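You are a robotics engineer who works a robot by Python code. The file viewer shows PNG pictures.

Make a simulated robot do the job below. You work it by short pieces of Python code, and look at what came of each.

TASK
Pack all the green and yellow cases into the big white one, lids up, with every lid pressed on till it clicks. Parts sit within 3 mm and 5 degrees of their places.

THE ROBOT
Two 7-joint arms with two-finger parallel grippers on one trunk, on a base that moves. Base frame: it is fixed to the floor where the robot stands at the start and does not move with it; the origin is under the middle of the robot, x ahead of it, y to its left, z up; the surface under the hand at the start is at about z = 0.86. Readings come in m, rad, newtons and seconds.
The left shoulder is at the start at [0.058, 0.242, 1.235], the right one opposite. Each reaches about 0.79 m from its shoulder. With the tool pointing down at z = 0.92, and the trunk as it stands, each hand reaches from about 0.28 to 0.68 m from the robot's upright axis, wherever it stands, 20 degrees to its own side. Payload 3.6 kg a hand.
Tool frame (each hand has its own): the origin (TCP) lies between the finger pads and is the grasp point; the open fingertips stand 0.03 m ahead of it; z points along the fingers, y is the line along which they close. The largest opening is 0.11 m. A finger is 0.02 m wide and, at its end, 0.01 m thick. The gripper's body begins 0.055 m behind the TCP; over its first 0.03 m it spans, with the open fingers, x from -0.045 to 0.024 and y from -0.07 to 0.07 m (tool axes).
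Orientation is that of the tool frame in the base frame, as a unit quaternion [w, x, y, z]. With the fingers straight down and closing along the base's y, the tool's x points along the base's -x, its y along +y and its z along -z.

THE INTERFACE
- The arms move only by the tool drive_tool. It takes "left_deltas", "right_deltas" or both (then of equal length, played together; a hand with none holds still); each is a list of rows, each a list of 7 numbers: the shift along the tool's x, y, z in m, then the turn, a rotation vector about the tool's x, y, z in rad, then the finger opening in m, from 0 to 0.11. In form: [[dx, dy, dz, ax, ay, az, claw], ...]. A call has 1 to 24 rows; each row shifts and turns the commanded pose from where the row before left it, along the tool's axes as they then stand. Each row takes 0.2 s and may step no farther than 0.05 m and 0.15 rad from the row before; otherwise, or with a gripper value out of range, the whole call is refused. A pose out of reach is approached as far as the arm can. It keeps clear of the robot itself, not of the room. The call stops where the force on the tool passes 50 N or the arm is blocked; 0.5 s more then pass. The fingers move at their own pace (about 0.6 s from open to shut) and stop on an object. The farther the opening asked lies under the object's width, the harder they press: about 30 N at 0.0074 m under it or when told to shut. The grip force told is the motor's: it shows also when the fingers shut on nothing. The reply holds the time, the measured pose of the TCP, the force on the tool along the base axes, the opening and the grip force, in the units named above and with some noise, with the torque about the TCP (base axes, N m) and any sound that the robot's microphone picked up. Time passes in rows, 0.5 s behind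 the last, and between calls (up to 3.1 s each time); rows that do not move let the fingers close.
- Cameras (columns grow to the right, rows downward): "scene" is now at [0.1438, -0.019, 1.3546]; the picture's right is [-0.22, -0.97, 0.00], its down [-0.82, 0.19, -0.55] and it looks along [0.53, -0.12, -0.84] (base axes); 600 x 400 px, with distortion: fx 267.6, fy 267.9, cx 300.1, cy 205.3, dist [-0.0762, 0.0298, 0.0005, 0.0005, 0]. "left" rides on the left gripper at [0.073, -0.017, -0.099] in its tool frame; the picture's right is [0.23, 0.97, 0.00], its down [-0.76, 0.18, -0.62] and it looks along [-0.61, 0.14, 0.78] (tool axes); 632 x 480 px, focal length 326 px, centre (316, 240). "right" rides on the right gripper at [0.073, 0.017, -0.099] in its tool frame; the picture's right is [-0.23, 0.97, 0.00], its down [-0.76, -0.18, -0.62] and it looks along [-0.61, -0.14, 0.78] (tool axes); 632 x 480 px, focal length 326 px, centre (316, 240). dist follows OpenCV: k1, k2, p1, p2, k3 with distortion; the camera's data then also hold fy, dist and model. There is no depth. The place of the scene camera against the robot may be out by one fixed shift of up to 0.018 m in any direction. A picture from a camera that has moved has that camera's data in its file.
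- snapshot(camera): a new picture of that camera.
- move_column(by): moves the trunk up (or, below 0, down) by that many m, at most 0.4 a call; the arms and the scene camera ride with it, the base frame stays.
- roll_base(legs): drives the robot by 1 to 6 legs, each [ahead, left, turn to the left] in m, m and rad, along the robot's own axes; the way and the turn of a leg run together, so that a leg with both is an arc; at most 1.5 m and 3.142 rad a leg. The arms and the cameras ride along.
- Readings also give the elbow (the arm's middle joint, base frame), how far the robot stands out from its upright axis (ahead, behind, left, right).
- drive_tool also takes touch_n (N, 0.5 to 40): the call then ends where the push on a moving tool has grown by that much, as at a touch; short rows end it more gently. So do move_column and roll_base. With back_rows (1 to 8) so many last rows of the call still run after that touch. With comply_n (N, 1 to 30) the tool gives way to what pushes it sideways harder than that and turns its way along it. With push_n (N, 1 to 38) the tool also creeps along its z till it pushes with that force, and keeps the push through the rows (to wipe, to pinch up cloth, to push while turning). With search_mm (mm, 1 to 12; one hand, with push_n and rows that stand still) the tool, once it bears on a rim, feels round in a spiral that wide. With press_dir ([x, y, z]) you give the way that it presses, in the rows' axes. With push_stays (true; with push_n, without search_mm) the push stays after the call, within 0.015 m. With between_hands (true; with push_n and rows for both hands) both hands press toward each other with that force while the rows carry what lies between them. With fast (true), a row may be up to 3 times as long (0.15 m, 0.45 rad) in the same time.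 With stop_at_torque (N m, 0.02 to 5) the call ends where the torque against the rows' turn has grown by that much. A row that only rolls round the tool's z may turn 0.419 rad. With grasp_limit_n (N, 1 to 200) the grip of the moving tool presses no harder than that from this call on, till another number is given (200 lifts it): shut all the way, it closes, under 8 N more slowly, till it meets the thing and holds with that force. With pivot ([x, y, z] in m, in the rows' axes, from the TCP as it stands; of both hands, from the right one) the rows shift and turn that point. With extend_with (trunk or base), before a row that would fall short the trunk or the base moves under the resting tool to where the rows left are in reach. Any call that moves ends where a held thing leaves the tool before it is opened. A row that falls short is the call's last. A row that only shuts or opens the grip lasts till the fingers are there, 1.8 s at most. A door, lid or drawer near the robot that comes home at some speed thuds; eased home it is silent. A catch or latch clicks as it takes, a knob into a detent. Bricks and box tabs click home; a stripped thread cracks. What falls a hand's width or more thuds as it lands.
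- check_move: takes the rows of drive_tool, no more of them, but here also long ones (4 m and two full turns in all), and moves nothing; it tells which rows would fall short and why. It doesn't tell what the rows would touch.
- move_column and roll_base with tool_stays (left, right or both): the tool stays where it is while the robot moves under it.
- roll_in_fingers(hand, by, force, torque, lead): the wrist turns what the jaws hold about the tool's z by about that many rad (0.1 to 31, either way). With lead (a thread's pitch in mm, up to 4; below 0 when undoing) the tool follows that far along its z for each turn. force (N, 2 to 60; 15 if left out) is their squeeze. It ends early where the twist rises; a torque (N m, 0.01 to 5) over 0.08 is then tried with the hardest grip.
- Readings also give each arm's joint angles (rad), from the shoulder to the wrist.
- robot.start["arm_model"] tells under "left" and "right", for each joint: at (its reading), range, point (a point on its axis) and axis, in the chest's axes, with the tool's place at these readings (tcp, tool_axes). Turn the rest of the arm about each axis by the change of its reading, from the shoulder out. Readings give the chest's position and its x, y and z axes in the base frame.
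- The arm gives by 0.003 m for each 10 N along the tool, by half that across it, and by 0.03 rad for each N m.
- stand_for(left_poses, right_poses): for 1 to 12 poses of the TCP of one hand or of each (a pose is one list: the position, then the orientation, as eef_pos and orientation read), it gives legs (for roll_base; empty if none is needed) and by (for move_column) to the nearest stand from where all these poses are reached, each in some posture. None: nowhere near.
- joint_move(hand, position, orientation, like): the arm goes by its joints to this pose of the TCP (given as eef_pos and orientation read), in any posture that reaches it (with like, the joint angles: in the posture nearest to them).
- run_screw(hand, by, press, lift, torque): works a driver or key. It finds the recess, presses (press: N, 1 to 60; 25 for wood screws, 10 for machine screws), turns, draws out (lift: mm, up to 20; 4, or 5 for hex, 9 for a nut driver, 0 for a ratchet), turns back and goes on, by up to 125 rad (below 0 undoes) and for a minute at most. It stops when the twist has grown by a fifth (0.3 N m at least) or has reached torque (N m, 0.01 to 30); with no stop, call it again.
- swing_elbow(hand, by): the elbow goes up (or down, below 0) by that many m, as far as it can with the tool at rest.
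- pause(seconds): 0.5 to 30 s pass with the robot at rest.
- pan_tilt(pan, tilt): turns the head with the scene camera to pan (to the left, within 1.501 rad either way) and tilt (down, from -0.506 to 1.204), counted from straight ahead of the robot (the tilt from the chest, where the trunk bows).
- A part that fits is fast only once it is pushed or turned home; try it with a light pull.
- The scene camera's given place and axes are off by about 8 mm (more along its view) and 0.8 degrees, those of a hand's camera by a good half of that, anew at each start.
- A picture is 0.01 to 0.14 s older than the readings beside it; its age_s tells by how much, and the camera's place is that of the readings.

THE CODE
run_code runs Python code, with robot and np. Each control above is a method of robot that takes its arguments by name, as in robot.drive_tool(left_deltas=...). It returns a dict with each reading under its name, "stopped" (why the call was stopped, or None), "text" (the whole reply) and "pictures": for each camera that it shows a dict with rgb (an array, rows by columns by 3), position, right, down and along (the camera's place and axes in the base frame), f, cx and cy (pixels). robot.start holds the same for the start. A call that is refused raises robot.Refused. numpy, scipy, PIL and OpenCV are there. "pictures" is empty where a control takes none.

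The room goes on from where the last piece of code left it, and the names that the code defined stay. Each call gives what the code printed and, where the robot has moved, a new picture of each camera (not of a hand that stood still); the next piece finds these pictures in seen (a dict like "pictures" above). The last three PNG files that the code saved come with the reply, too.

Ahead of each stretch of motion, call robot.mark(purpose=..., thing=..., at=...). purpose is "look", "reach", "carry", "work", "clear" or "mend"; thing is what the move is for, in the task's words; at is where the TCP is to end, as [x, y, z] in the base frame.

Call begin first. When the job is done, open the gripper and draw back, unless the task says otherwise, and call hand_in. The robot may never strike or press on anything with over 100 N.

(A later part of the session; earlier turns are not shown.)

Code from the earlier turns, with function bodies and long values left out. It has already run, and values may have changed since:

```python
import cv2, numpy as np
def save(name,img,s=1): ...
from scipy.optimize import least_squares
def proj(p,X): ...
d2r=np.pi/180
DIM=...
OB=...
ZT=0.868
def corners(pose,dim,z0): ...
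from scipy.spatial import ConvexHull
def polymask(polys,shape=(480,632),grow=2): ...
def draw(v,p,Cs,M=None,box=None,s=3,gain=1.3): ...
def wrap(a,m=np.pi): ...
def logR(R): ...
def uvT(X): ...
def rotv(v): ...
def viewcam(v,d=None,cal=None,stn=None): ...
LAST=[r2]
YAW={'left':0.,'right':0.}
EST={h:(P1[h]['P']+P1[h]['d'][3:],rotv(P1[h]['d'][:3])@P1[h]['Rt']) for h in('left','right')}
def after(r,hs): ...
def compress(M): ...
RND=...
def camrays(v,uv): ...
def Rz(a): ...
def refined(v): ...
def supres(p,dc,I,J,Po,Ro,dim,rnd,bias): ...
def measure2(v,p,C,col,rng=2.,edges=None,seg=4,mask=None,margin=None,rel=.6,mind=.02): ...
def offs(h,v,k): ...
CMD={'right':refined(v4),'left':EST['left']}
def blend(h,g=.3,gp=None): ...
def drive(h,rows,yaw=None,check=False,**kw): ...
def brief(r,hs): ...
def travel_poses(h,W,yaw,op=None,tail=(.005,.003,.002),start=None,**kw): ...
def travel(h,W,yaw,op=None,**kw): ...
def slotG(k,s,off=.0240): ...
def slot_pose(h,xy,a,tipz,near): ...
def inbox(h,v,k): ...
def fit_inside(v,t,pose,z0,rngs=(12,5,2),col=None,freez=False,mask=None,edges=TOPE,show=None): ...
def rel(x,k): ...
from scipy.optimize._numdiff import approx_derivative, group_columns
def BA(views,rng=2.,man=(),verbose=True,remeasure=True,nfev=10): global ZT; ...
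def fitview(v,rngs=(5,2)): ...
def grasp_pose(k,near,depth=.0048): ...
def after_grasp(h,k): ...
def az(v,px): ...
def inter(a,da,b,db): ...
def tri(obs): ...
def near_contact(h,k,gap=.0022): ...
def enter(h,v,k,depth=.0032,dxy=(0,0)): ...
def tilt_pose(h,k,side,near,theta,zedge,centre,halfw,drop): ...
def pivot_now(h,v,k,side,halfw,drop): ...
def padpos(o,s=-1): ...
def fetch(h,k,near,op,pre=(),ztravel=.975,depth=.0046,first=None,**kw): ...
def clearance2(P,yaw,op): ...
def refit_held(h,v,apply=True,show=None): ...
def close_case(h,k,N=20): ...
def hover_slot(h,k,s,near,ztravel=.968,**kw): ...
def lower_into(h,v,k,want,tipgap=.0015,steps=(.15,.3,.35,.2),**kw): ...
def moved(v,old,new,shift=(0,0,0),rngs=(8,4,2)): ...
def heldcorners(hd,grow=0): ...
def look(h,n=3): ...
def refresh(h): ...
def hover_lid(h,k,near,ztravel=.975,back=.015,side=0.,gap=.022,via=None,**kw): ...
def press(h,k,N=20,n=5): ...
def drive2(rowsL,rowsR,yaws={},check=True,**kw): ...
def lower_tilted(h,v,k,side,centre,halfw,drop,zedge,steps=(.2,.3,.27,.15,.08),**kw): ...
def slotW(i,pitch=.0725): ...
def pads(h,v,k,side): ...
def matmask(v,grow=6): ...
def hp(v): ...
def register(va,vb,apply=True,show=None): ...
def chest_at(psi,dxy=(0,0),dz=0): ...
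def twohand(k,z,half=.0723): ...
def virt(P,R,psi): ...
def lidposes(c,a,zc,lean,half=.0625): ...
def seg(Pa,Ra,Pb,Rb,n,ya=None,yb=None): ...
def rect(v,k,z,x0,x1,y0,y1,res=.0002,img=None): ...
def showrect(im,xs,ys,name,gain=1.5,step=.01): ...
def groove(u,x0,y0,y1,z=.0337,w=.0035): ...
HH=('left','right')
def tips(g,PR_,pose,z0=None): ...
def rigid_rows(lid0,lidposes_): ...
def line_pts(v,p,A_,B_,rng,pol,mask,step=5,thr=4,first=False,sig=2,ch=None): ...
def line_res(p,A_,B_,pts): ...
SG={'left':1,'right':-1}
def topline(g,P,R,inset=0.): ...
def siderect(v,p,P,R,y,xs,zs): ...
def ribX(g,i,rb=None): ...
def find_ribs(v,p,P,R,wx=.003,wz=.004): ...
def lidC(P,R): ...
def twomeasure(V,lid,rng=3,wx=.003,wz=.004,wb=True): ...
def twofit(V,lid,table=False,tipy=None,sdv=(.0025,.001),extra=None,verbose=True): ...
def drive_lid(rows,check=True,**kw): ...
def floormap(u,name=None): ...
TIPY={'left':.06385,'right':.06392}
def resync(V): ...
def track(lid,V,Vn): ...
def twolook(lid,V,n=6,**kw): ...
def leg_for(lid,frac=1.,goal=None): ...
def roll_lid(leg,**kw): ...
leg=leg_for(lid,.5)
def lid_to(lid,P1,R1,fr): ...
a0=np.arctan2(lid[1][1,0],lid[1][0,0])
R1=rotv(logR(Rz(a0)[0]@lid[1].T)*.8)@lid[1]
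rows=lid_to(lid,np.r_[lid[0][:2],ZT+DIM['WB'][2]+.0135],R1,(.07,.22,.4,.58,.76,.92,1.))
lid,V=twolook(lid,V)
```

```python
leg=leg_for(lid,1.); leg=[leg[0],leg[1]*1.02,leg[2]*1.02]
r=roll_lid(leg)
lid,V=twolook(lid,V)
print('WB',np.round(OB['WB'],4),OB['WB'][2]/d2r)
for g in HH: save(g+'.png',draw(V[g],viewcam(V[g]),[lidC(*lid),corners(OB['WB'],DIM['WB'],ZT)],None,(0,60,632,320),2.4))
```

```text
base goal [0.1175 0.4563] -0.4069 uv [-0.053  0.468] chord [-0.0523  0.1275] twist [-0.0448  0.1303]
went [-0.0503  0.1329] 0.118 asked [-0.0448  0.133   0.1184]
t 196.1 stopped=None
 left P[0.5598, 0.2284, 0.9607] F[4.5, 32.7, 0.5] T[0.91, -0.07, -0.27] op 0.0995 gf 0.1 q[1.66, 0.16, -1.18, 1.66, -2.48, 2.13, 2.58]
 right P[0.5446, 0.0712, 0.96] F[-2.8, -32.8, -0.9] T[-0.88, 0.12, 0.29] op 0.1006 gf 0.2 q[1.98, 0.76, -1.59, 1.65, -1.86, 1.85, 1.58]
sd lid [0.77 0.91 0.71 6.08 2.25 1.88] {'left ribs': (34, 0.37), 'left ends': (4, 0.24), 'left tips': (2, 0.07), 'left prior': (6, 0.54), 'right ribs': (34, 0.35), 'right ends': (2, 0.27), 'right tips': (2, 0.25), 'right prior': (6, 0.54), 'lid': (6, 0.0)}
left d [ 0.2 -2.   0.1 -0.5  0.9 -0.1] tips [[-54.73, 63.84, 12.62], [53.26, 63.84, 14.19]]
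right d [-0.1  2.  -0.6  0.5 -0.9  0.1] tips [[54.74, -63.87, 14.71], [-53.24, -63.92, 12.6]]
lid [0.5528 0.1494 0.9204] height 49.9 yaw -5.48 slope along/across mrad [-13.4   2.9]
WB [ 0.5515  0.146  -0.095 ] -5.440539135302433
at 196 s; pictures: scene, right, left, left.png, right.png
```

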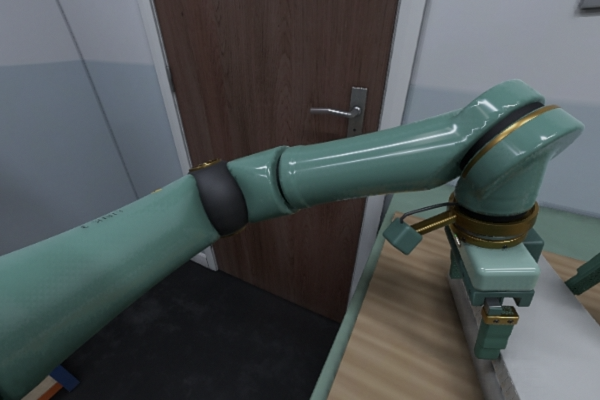

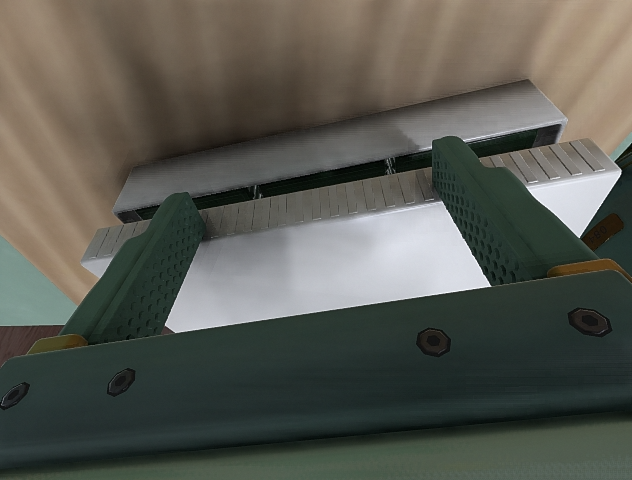

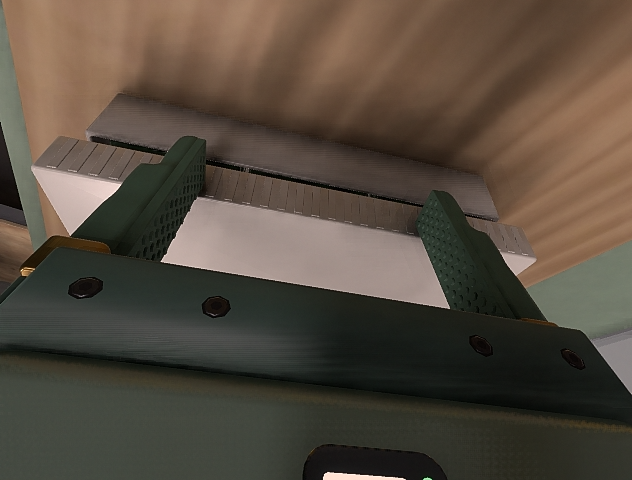

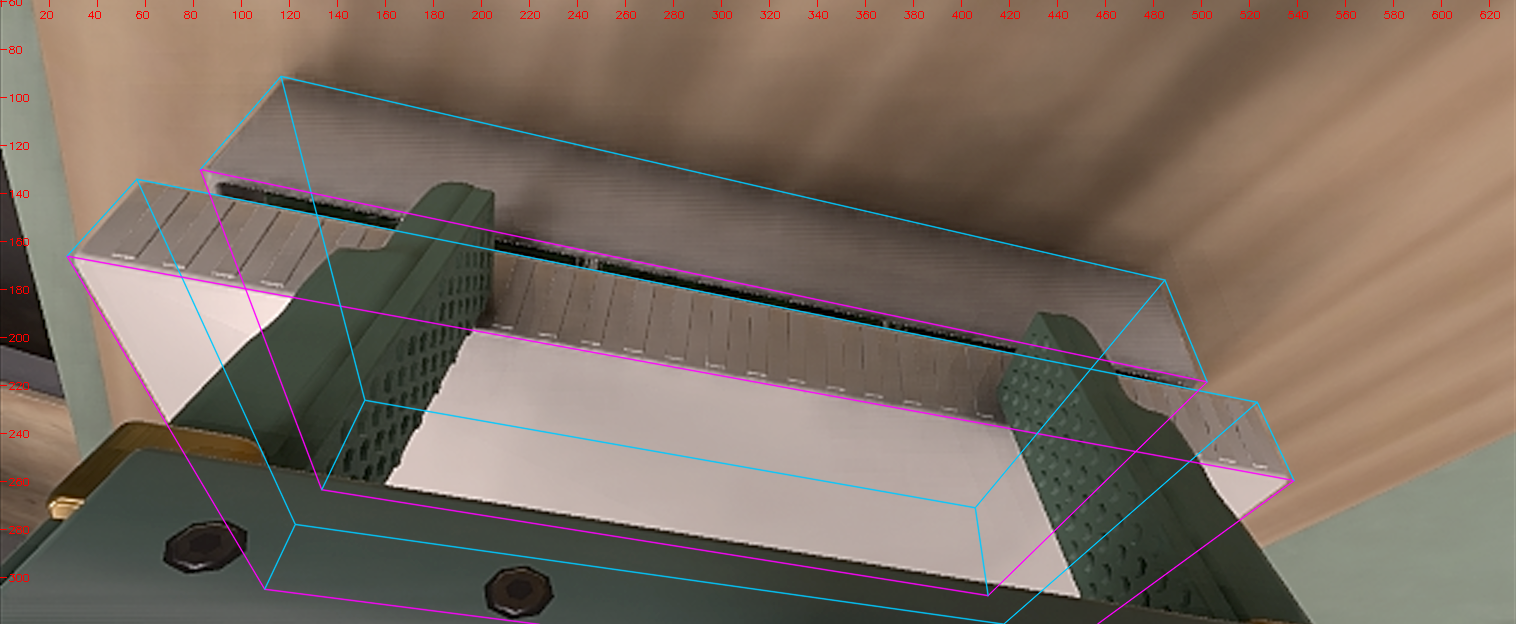

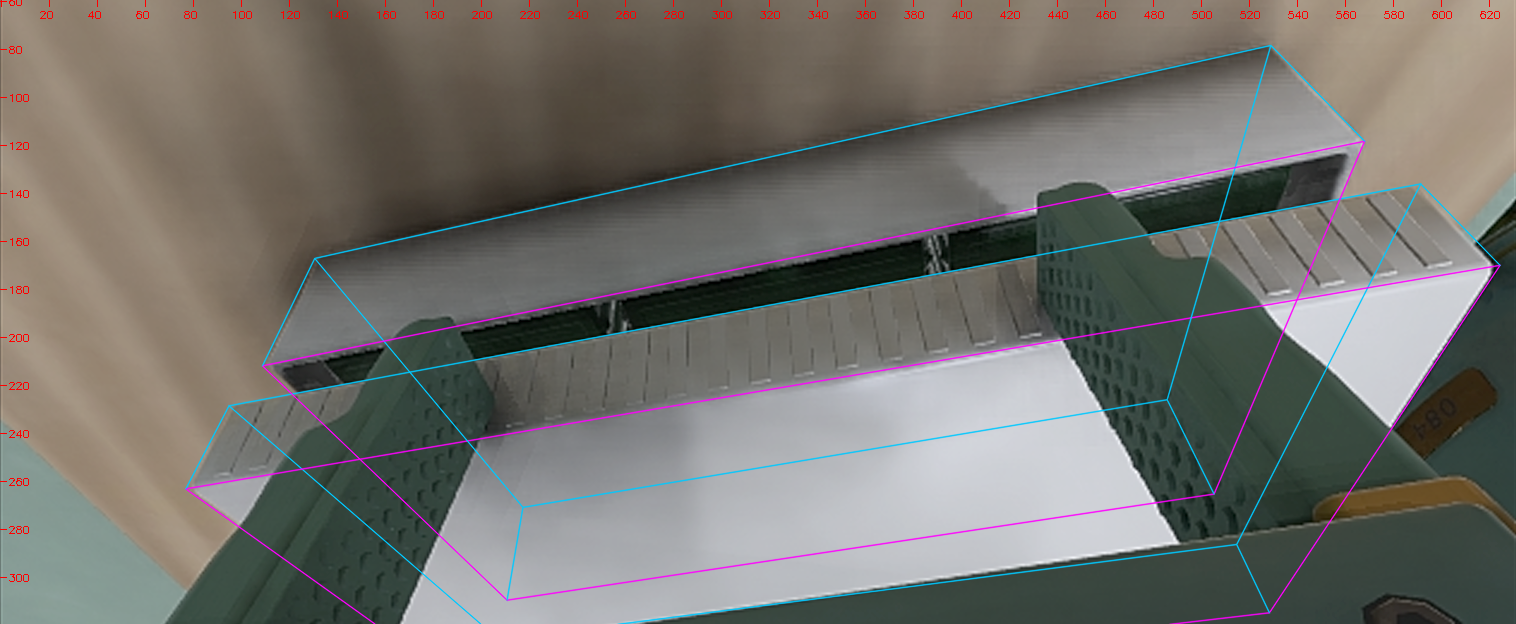

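```python
def wbmeasure(V,lid,wb,rng=2.):
    P,R=lid; L,W_,H=DIM['WB']; Q=Rz(wb[2])[0]; c0=np.r_[wb[:2],ZT]
    for g in HH:
        v=V[g]; p=viewcam(v); uv=proj(p,lidC(P,R)); lm=polymask([uv[ConvexHull(uv).vertices]],grow=0); m=v['mask0']|lm; C=corners(wb,DIM['WB'],ZT)
        M=measure2(v,p,C,'W',rng=rng,mask=m,margin=2.5,mind=-.01); v['wbM']=M; v['wbc']=np.array(compress(M)).reshape(-1,5) if len(M)>2 else np.zeros((0,5))
        ab=[c0+Q@[s*.104,SG[g]*(W_/2-.00286),H] for s in(-1,1)]; lo=[P+R@[s*.098,SG[g]*(DIM['WL'][1]/2+.0002),.0002] for s in(-1,1)]
        gap=line_res(p,*ab,proj(p,np.array(lo))); v['gap']=gap
        v['rim']=line_pts(v,p,*ab,rng,-1,v['mask0'],thr=10,sig=1.6) if gap.min()>2.2 else np.zeros((0,3))
        v['low']=line_pts(v,p,*lo,rng,1,v['mask0'],thr=10,sig=1.6,step=7.8) if gap.min()>2.2 else np.zeros((0,3))
def threefit(V,lid,wb,sdv=(.0025,.001),nu0=None,verbose=True):
    P0_,R0_=lid; L,W_,H=DIM['WB']; nu0=np.zeros(4) if nu0 is None else nu0
    un=lambda x:((P0_+x[:3],rotv(x[3:6])@R0_),{'left':x[6:12],'right':x[12:18]},np.array(OB['WB'])+x[18:21],x[21:25])
    def f(x,parts=False):
        (P,R),d,w,nu=un(x); out={}; Q=Rz(w[2])[0]; c0=np.r_[w[:2],ZT]; dm=np.array(DIM['WB'])+[nu[2],0,0]
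        for g in HH:
            v=V[g]; p=viewcam(v,d[g]); rb=v['ribs']; e=(rb[:,1:3]-proj(p,ribX(g,rb[:,0])@R.T+P))*rb[:,3:4]; out[g+' ribs']=(e/[.45,.4]).ravel()
            for nm,c,Po,Ro,di,rn in((' ends',v['lidc'],P,R,DIM['WL'],RND['WL']),(' wb',v['wbc'],c0,Q,dm,np.array(RND['WB'])+[0,nu[3],0,0,0])):
                n=len(c)
                if n:
                    wt=np.where((c[:,0]<4)&(c[:,1]<4),.3,1.)
                    out[g+nm]=supres(p,camrays(v,c[:,2:4]),c[:,0].astype(int),c[:,1].astype(int),np.tile(Po,(n,1)),np.tile(Ro,(n,1,1)),np.tile(di,(n,1)),np.tile(rn,(n,1)),0)*c[:,4]*.8*wt
            if len(v['rim']): out[g+' rim']=line_res(p,*[c0+Q@[s*.104,SG[g]*(W_/2-.00286+nu[0]),H] for s in(-1,1)],v['rim'])/.55
            if len(v['low']): out[g+' low']=line_res(p,*[P+R@[s*.098,SG[g]*(DIM['WL'][1]/2+.0002+nu[1]),.0002] for s in(-1,1)],v['low'])/.55
            Pt,Rt=v['P']+d[g][3:],rotv(d[g][:3])@v['Rt']
            out[g+' tips']=np.array([(R.T@(Pt+Rt@[-.0098,s*.054,.03]-P))[1]*SG[g]-TIPY[g] for s in(-1,1)])/.00015
            out[g+' prior']=d[g]/([sdv[0]]*3+[sdv[1]]*3)
        out['pri']=np.r_[x[:3]/.02,x[3:6]/.1,x[18:21]/.002,(nu-nu0)/[.0004,.0004,.0004,.0005]]
        return out if parts else np.concatenate(list(out.values()))
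    r=least_squares(f,np.r_[np.zeros(6),V['left']['d'],V['right']['d'],np.array(wb)-OB['WB'],nu0],x_scale=.001,loss='soft_l1',f_scale=1.5); lid,d,w,nu=un(r.x)
    for g in HH: V[g]['d']=d[g]
    def relv(x):
        (P,R),_,w,_=un(x); Q=Rz(w[2])[0]; return np.r_[Q.T@(P-[w[0],w[1],ZT+H]),logR(Q.T@R)]
    e=relv(r.x)
    if verbose:
        Jr=approx_derivative(relv,r.x,abs_step=1e-6); Cv=Jr@np.linalg.inv(r.jac.T@r.jac)@Jr.T
        print({k:(len(a),round(float(np.sqrt(np.mean(a**2))),2)) for k,a in f(r.x,True).items() if len(a)}); print('nu',np.round(nu*1000,2),'wb shift',np.round((w-OB['WB'])*1000,2))
        for g in HH:
            Pt,Rt=refined(V[g]); print(g,'d',np.round(d[g]*1000,1),'tips z',[round((lid[1].T@(Pt+Rt@[-.0098,s*.054,.03]-lid[0]))[2]*1000,1) for s in(-1,1)],' '.join('%d-%d'%(c[0],c[1]) for c in V[g]['wbc'][::2]))
        print('LID IN CASE along, across, gap mm',np.round(e[:3]*1000,2),'roll,pitch,yaw mrad',np.round(e[3:]*1000,1),'sd',np.round(np.sqrt(np.diag(Cv))*1000,2))
    return lid,w,e,nu
def show3(V,lid,wb):
    for g in HH:
        v=V[g]; pts=[(0,0,a_[1],a_[2],1) for a_ in v['ribs']]+list(v['lidM'])+list(v['wbM'])+[(0,0,a_[0],a_[1],1) for a_ in np.r_[v['rim'],v['low']]]
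        save(g+'.png',draw(v,viewcam(v),[],[pts],(20,60,632,300),2.55,1.3))
wb=np.array(OB['WB'])
for rng in(3,2,1.5): twomeasure(V,lid,2); wbmeasure(V,lid,wb,rng); lid,wb,e,NU=threefit(V,lid,wb,verbose=rng<2.5)
show3(V,lid,wb)
```

```text
{'left ribs': (34, 0.35), 'left ends': (4, 0.38), 'left wb': (6, 0.45), 'left tips': (2, 0.1), 'left prior': (6, 0.55), 'right ribs': (34, 0.35), 'right ends': (2, 0.4), 'right wb': (10, 0.59), 'right rim': (64, 0.24), 'right low': (38, 0.08), 'right tips': (2, 0.19), 'right prior': (6, 0.58), 'pri': (13, 0.33)}
nu [ 0.37 -0.15 -0.19 -0.04] wb shift [-0.54 -0.39  0.55]
left d [ 0.6 -1.9 -0.5 -0.4  1.   0.2] tips z [np.float64(12.6), np.float64(14.2)] 1-0 0-4 5-1
right d [-0.9  1.8 -0.9  0.5 -0.8  0.5] tips z [np.float64(14.7), np.float64(12.6)] 6-5 7-3 2-6 3-2 4-7
LID IN CASE along, across, gap mm [ 1.53  4.   12.59] roll,pitch,yaw mrad [ 2.4 13.4 -1.4] sd [0.13 0.15 0.34 4.88 1.57 1.4 ]
{'left ribs': (34, 0.37), 'left ends': (4, 0.44), 'left wb': (6, 0.5), 'left tips': (2, 0.15), 'left prior': (6, 0.59), 'right ribs': (34, 0.37), 'right ends': (2, 0.47), 'right wb': (8, 0.34), 'right rim': (65, 0.23), 'right low': (38, 0.08), 'right tips': (2, 0.18), 'right prior': (6, 0.54), 'pri': (13, 0.24)}
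nu [ 0.19 -0.15 -0.04  0.02] wb shift [-0.59 -0.47  0.99]
left d [ 0.4 -2.2 -0.8 -0.3  1.   0.3] tips z [np.float64(12.6), np.float64(14.2)] 1-0 0-4 5-1
right d [-0.6  1.2 -1.2  0.5 -0.8  0.5] tips z [np.float64(14.7), np.float64(12.6)] 6-5 7-3 3-2 4-7
LID IN CASE along, across, gap mm [ 1.61  4.11 12.67] roll,pitch,yaw mrad [ 2.5 13.  -2.1] sd [0.13 0.17 0.34 4.88 1.6  1.48]
at 196 s; pictures: left.png, right.png
```

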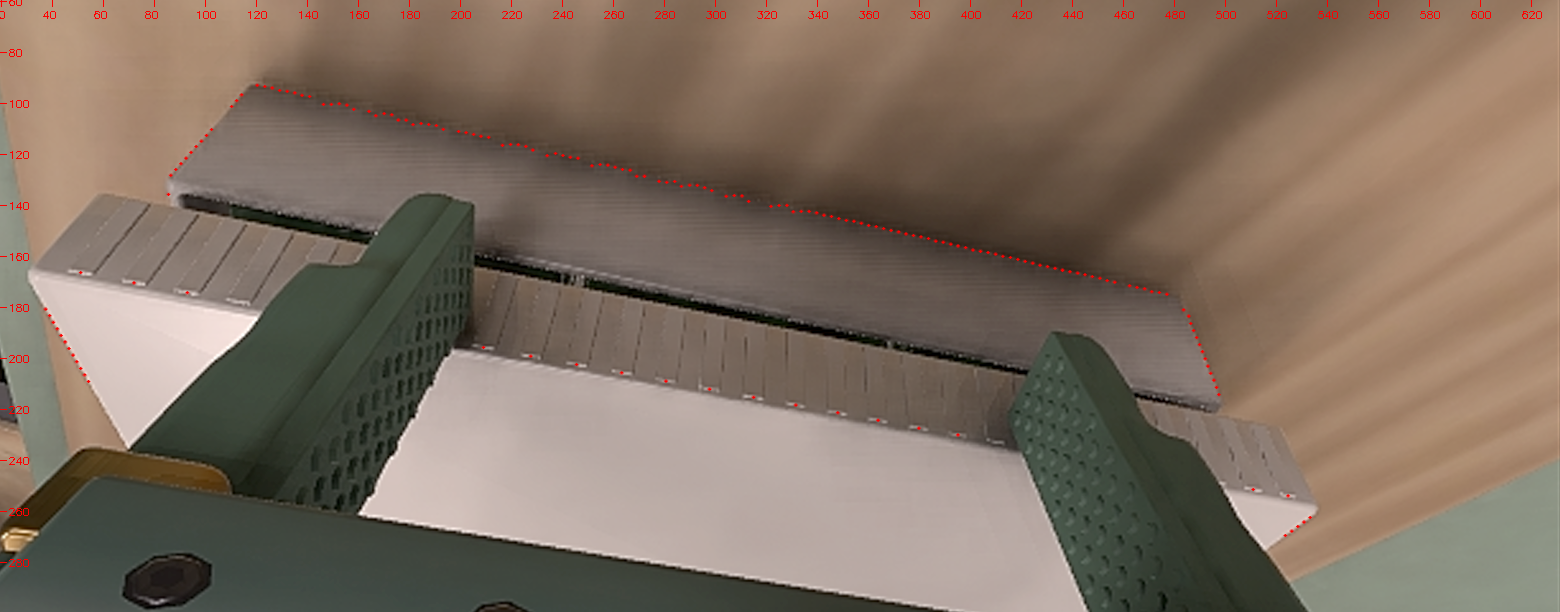

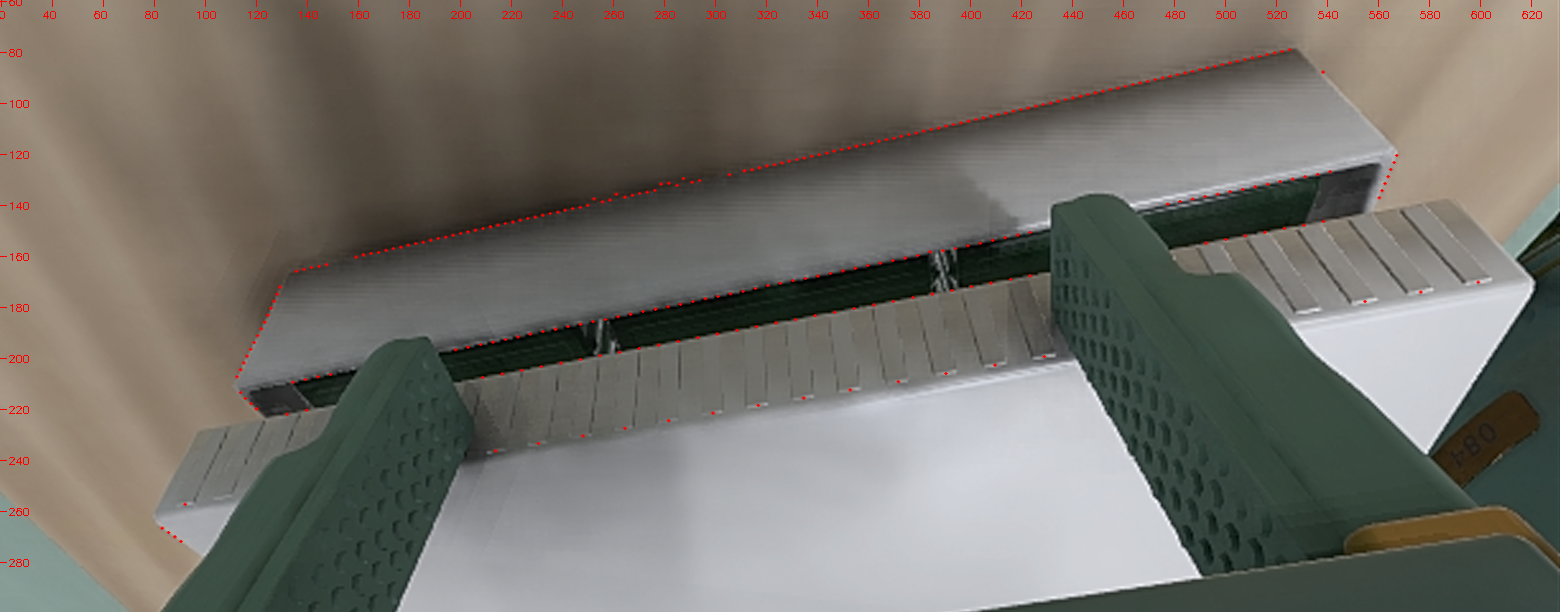

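```python
def wbmeasure(V,lid,wb,rng=2.):
    P,R=lid; L,W_,H=DIM['WB']; Q=Rz(wb[2])[0]; c0=np.r_[wb[:2],ZT]
    for g in HH:
        v=V[g]; p=viewcam(v); uv=proj(p,lidC(P,R)); lm=polymask([uv[ConvexHull(uv).vertices]],grow=0); m=v['mask0']|lm; C=corners(wb,DIM['WB'],ZT)
        M=measure2(v,p,C,'W',rng=rng,mask=m,margin=2.5,mind=-.01); v['wbM']=M; v['wbc']=np.array(compress(M)).reshape(-1,5) if len(M)>2 else np.zeros((0,5))
        ab=[c0+Q@[s*.104,SG[g]*(W_/2-.0027),H] for s in(-1,1)]; lo=[P+R@[s*.098,SG[g]*(DIM['WL'][1]/2),.0002] for s in(-1,1)]
        a_=line_pts(v,p,*ab,rng,-1,v['mask0'],thr=10,sig=1.6); v['rim']=a_[line_res(p,*lo,a_)<-2.6] if len(a_) else a_
        a_=line_pts(v,p,*lo,rng,1,v['mask0'],thr=10,sig=1.6,step=7.8); v['low']=a_[line_res(p,*ab,a_)>2.6] if len(a_) else a_
for rng in(2,1.5): wbmeasure(V,lid,wb,rng); lid,wb,e,NU=threefit(V,lid,wb,verbose=rng<2)
def goal(wb,gap,dx=0,dy=0,pitch=0.,yaw=0.):
    Q=Rz(wb[2]+yaw)[0]; return np.r_[wb[:2],ZT+DIM['WB'][2]+gap]+Q@[dx,dy,0],Q@rotv(np.array([0,pitch,0]))
def threelook(lid,V,wb,nu0=None,n=6):
    Vn={}
    for g in HH: Vn[g]=look(g,n); Vn[g]['d']=V[g]['d']*.7
    l=track(lid,V,Vn)
    for rng in(4,2): twomeasure(Vn,l,rng); l=twofit(Vn,l,False,tipy=TIPY,verbose=False)
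    for rng in(4,2.5,1.5,1.5): twomeasure(Vn,l,2); wbmeasure(Vn,l,wb,rng); l,wb,e,nu=threefit(Vn,l,wb,nu0=nu0,verbose=False)
    l,wb,e,nu=threefit(Vn,l,wb,nu0=nu0); show3(Vn,l,wb); return l,Vn,wb,e,nu
resync(V); rows=lid_to(lid,*goal(wb,.0103,pitch=.002),(.25,.6,.88,1.))
r=drive_lid(rows); lid,V,wb,e,NU=threelook(lid,V,wb)
```

```text
{'left ribs': (34, 0.37), 'left ends': (4, 0.58), 'left wb': (6, 0.43), 'left rim': (46, 0.23), 'left low': (26, 0.1), 'left tips': (2, 0.13), 'left prior': (6, 0.63), 'right ribs': (34, 0.38), 'right ends': (2, 0.48), 'right wb': (8, 0.45), 'right rim': (65, 0.26), 'right low': (38, 0.08), 'right tips': (2, 0.14), 'right prior': (6, 0.59), 'pri': (13, 0.29)}
nu [ 0.36 -0.1  -0.11  0.02] wb shift [-0.6  -0.32  0.27]
left d [ 1.6 -1.1 -0.  -0.4  1.   0.8] tips z [np.float64(12.6), np.float64(14.2)] 1-0 0-4 5-1
right d [ 0.3  2.1 -0.9  0.6 -0.8  0.5] tips z [np.float64(14.7), np.float64(12.5)] 3-2 4-7 6-5 7-3
LID IN CASE along, across, gap mm [ 1.6   4.03 12.95] roll,pitch,yaw mrad [ 7.3 14.3 -0.7] sd [0.13 0.12 0.23 1.96 0.96 0.86]
t 197.2 stopped=None
 left P[0.5556, 0.2243, 0.9589] F[3.3, 32.7, -0.2] T[0.89, -0.12, -0.21] op 0.0995 gf 0.1 q[1.66, 0.15, -1.18, 1.67, -2.5, 2.13, 2.59]
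 right P[0.5438, 0.0671, 0.9606] F[-4.4, -32.2, -0.8] T[-0.91, 0.13, 0.31] op 0.1006 gf 0.2 q[1.98, 0.78, -1.59, 1.66, -1.87, 1.84, 1.58]
left est-cmd mm [-1.2  3.3  0.3] mrad [41.3  6.1 -1.8] elbow [0.6085, 0.5365, 1.0405]
right est-cmd mm [-0.2 -4.1  1.2] mrad [-34.8   4.4  -2.6] elbow [0.267, -0.0795, 1.1195]
{'left ribs': (34, 0.31), 'left ends': (4, 0.32), 'left wb': (6, 0.34), 'left rim': (56, 0.36), 'left low': (35, 0.08), 'left tips': (2, 0.09), 'left prior': (6, 0.72), 'right ribs': (32, 0.42), 'right ends': (2, 0.49), 'right wb': (8, 0.34), 'right rim': (57, 0.16), 'right low': (37, 0.1), 'right tips': (2, 0.38), 'right prior': (6, 0.53), 'pri': (13, 0.25)}
nu [ 0.3  -0.09 -0.1  -0.  ] wb shift [-0.25 -0.49  0.44]
left d [1.5 0.3 0.3 0.1 1.3 1. ] tips z [np.float64(13.0), np.float64(15.4)] 1-0 0-4 5-1
right d [-0.4  0.4 -1.  -0.1 -1.1 -0.6] tips z [np.float64(16.1), np.float64(12.6)] 3-2 2-6 6-5 7-3
LID IN CASE along, across, gap mm [-0.78 -0.22 10.25] roll,pitch,yaw mrad [-3.1 14.   0.8] sd [0.13 0.11 0.25 1.75 0.88 0.81]
at 197 s; pictures: scene, right, left, left.png, right.png
```

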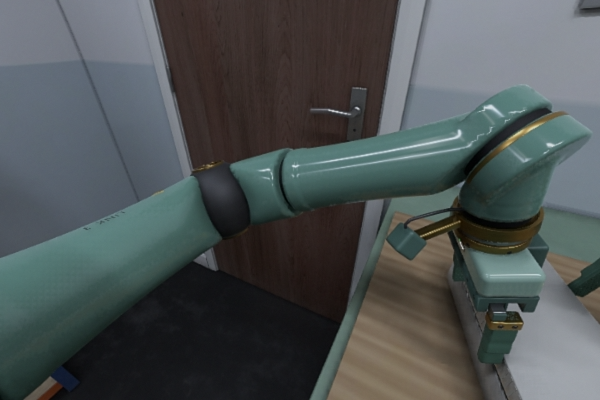

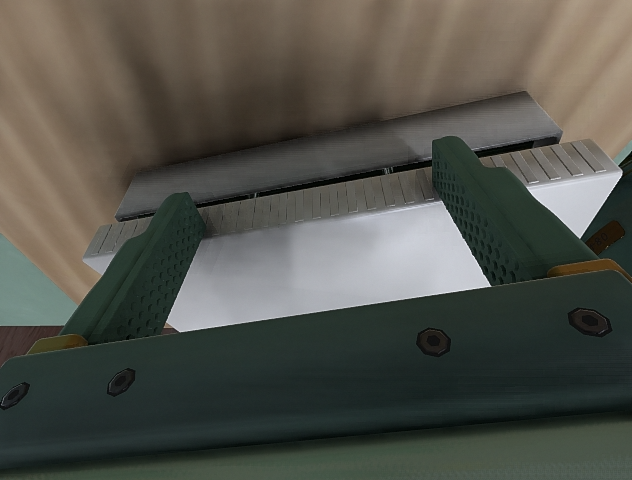

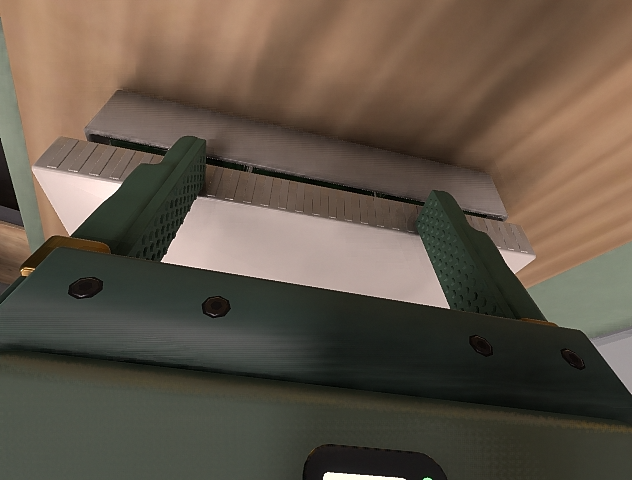

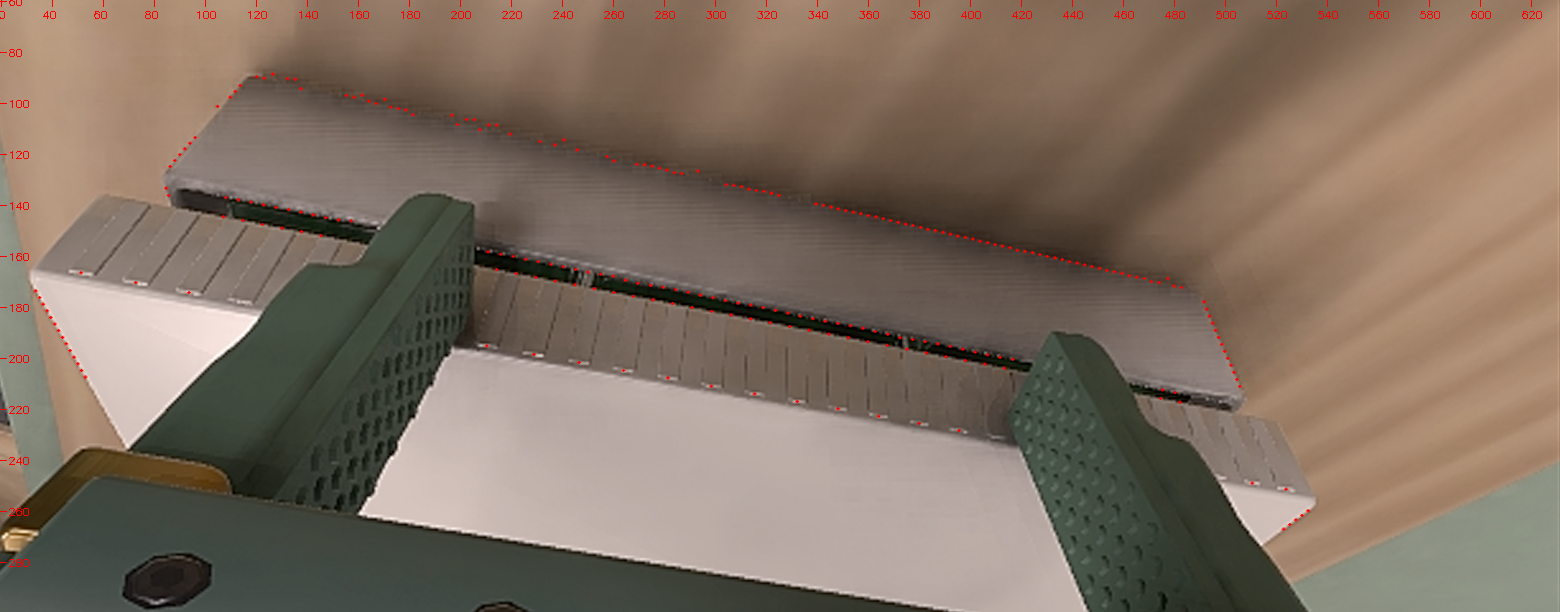

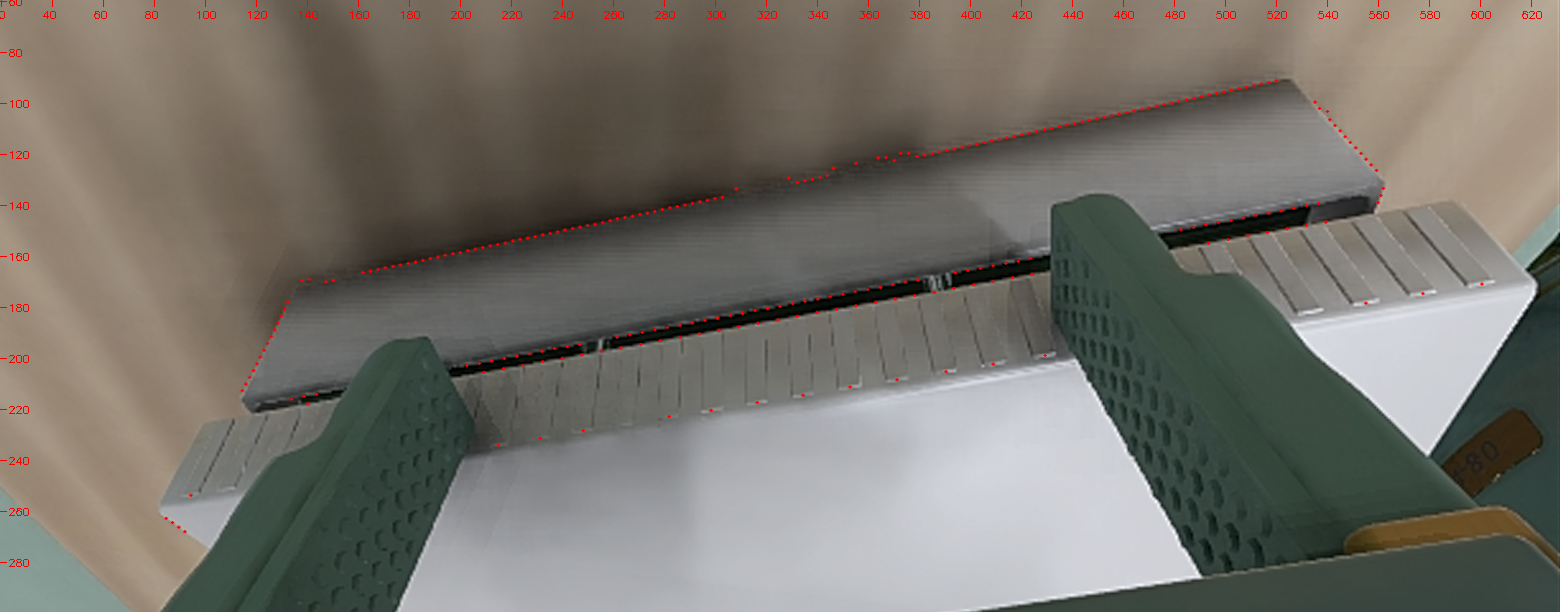

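```python
def shift_rows(lid,wb,d,yaw=0.,fr=(.3,.65,.9,1.),frz=None):
    "shift the lid by d (case axes) and turn it about the vertical"
    Q=Rz(wb[2])[0]; d=np.array(d,float); frz=frz or fr
    return rigid_rows(lid,[(lid[0]+Q@[d[0]*a_,d[1]*a_,d[2]*b_],Rz(yaw*a_)[0]@lid[1]) for a_,b_ in zip(fr,frz)])
NU0=NU.copy(); resync(V)
rows=shift_rows(lid,wb,[.0007,.0002,-.0065],-.0005,fr=(.6,1,1,1),frz=(.2,.55,.85,1.))
r=drive_lid(rows); lid,V,wb,e,NU=threelook(lid,V,wb,NU0)
```

```text
t 198.4 stopped=None
 left P[0.5573, 0.2256, 0.9536] F[3.6, 34.1, -0.9] T[0.93, -0.07, -0.25] op 0.0995 gf 0.1 q[1.65, 0.15, -1.19, 1.67, -2.5, 2.12, 2.6]
 right P[0.545, 0.0691, 0.953] F[-2.2, -33.3, -0.6] T[-0.96, 0.06, 0.27] op 0.1006 gf 0.1 q[1.97, 0.77, -1.59, 1.66, -1.87, 1.82, 1.58]
left est-cmd mm [0.1 4.9 0.8] mrad [41.   3.4  0.4] elbow [0.6078, 0.5381, 1.0385]
right est-cmd mm [ 0.2 -1.8 -0.8] mrad [-34.7   4.2  -0.8] elbow [0.2711, -0.0839, 1.1148]
{'left ribs': (34, 0.36), 'left ends': (4, 0.12), 'left wb': (6, 0.27), 'left tips': (2, 0.52), 'left prior': (6, 0.6), 'right ribs': (32, 0.53), 'right ends': (4, 0.39), 'right wb': (6, 0.49), 'right tips': (2, 0.3), 'right prior': (6, 0.64), 'pri': (13, 0.02)}
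nu [ 0.3  -0.09 -0.09 -0.01] wb shift [ 0.04  0.1  -0.06]
left d [ 0.5  0.1  0.4 -0.4  1.4  0.1] tips z [np.float64(13.1), np.float64(16.0)] 1-0 0-4 5-1
right d [-0.7 -0.3 -0.8  0.4 -1.4 -0. ] tips z [np.float64(16.8), np.float64(13.1)] 3-2 2-6 7-3
LID IN CASE along, across, gap mm [0.11 0.41 2.96] roll,pitch,yaw mrad [-1.  17.   1.6] sd [0.15 0.18 0.51 4.26 1.82 2.08]
at 198 s; pictures: scene, right, left, left.png, right.png
```

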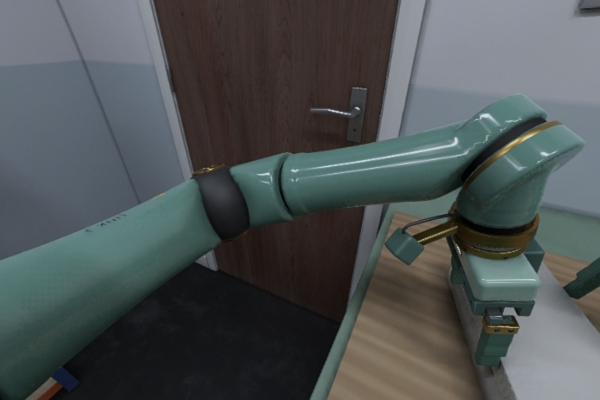

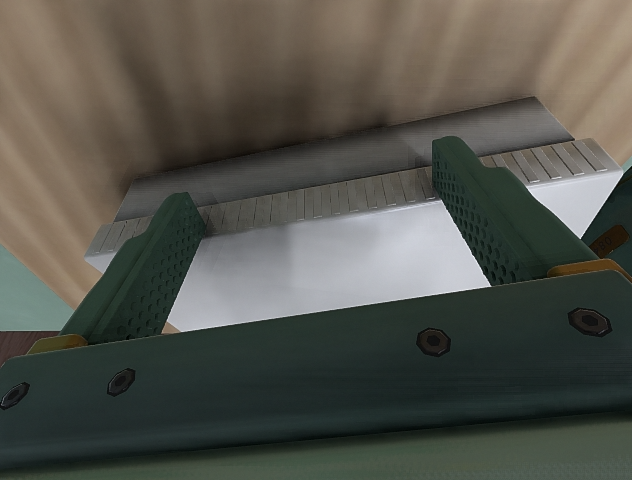

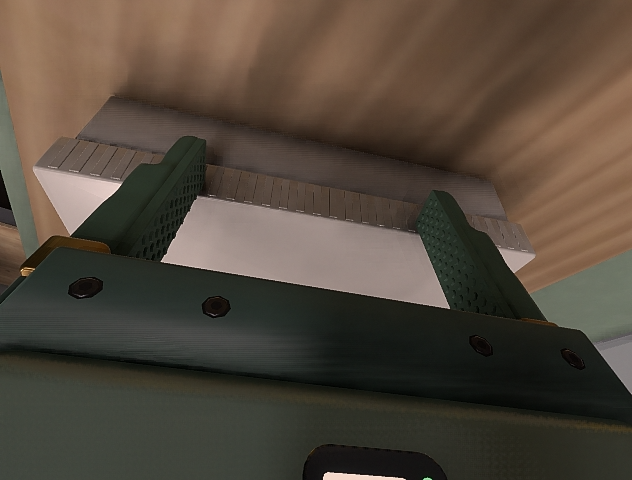

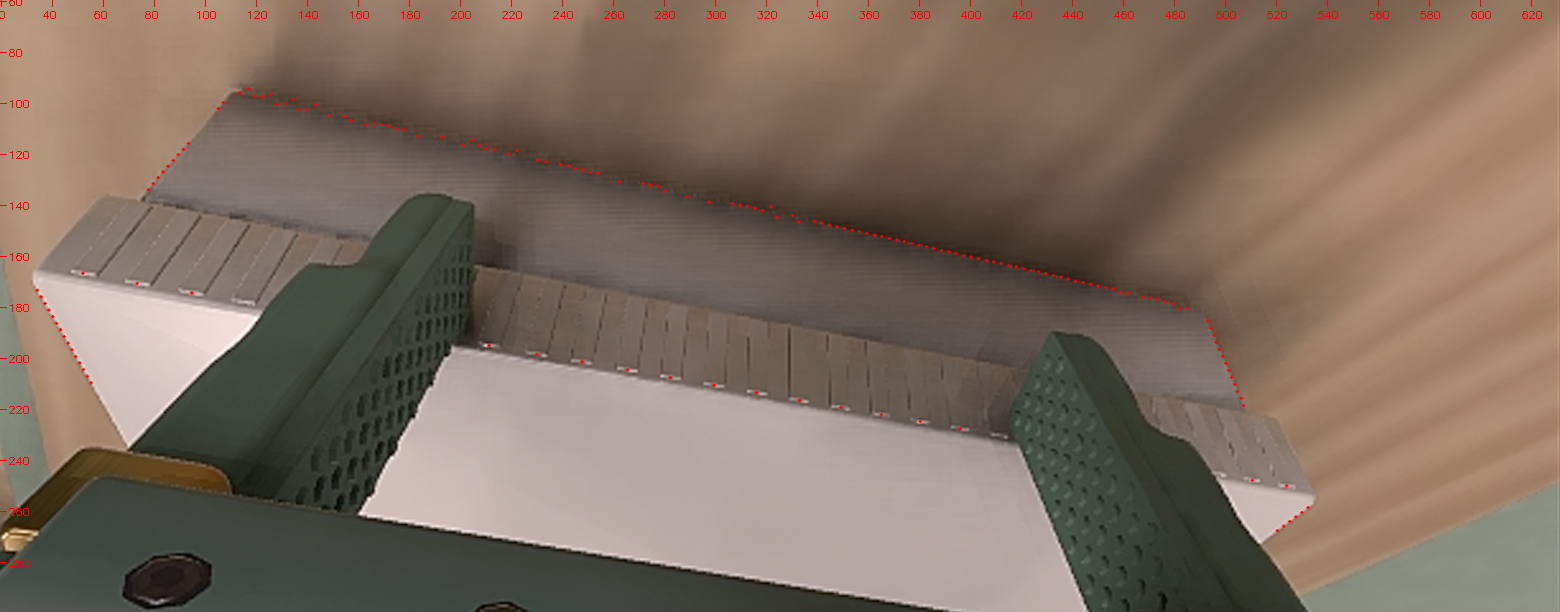

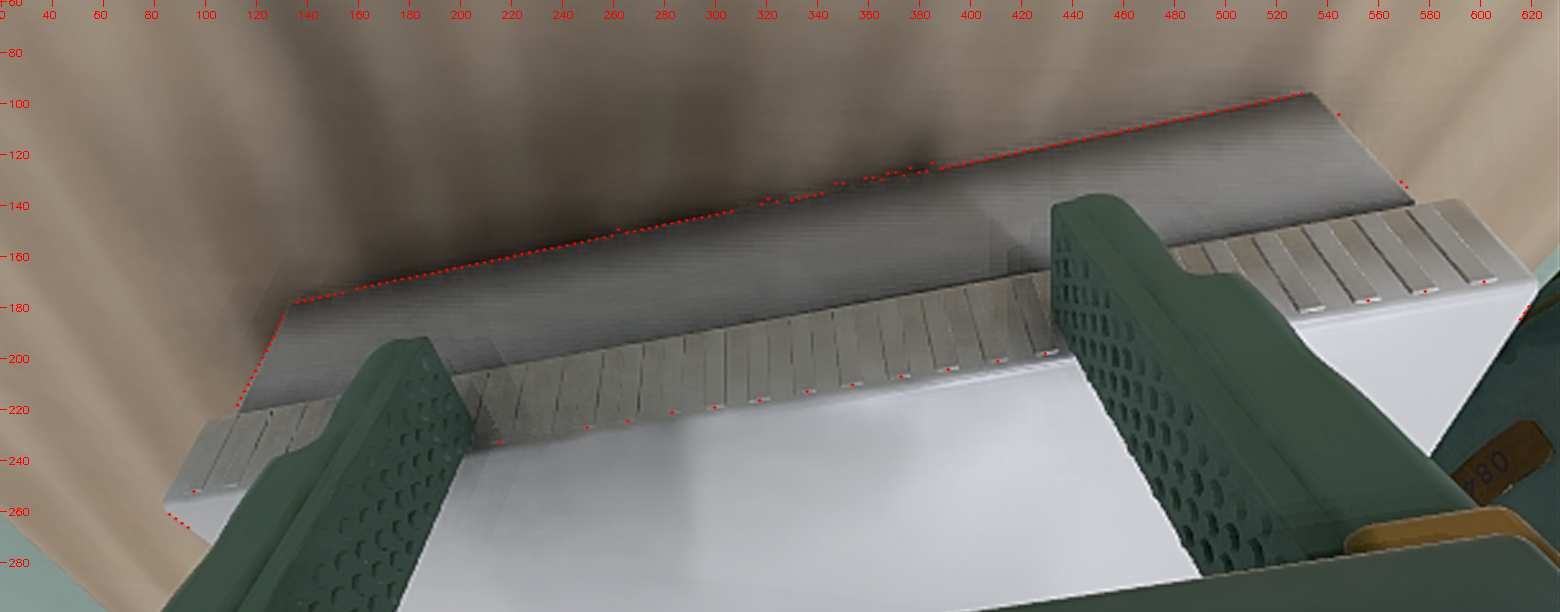

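```python
resync(V); robot.mark(purpose='work',thing='white lid',at=(EST['left'][0]-[0,0,.021]).tolist())
rows=shift_rows(lid,wb,[-.0001,-.00035,-.008],-.0007,fr=(1,1,1,1,1),frz=(.0,.15,.4,.7,1.))
r=drive_lid(rows); lid,V,wb,e,NU=threelook(lid,V,wb,NU0)
```

```text
t 199.7 stopped=None
 left P[0.5588, 0.2246, 0.9439] F[2.3, 32.9, -0.2] T[0.9, -0.01, -0.28] op 0.0996 gf 0.1 q[1.63, 0.16, -1.19, 1.67, -2.51, 2.1, 2.6]
 right P[0.5441, 0.0677, 0.9454] F[-3.1, -32.2, -0.7] T[-0.88, 0.09, 0.25] op 0.1005 gf 0.2 q[1.95, 0.78, -1.59, 1.67, -1.88, 1.8, 1.59]
left est-cmd mm [ 1.7  3.4 -0.7] mrad [38.5  5.8 -3.4] elbow [0.6066, 0.5351, 1.0301]
right est-cmd mm [-1.4 -4.   0. ] mrad [-36.1   3.2  -3.1] elbow [0.2701, -0.0832, 1.1109]
{'left ribs': (34, 0.27), 'left ends': (4, 0.21), 'left wb': (4, 0.13), 'left tips': (2, 0.19), 'left prior': (6, 0.77), 'right ribs': (36, 0.58), 'right ends': (4, 0.4), 'right wb': (4, 0.34), 'right tips': (2, 0.71), 'right prior': (6, 0.67), 'pri': (13, 0.1)}
nu [ 0.3  -0.09 -0.1   0.06] wb shift [-0.16 -0.4  -0.58]
left d [ 0.4 -0.2 -0.1 -0.4  1.8  0. ] tips z [np.float64(13.6), np.float64(16.7)] 1-0 0-4
right d [-0.6 -0.1  0.5  0.4 -1.5 -0.4] tips z [np.float64(17.6), np.float64(13.5)] 3-2 7-3
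LID IN CASE along, across, gap mm [ 0.04 -0.08 -5.99] roll,pitch,yaw mrad [-7.7 19.1 -1.8] sd [0.32 0.24 0.52 3.79 1.83 2.48]
at 200 s; pictures: scene, right, left, left.png, right.png
```

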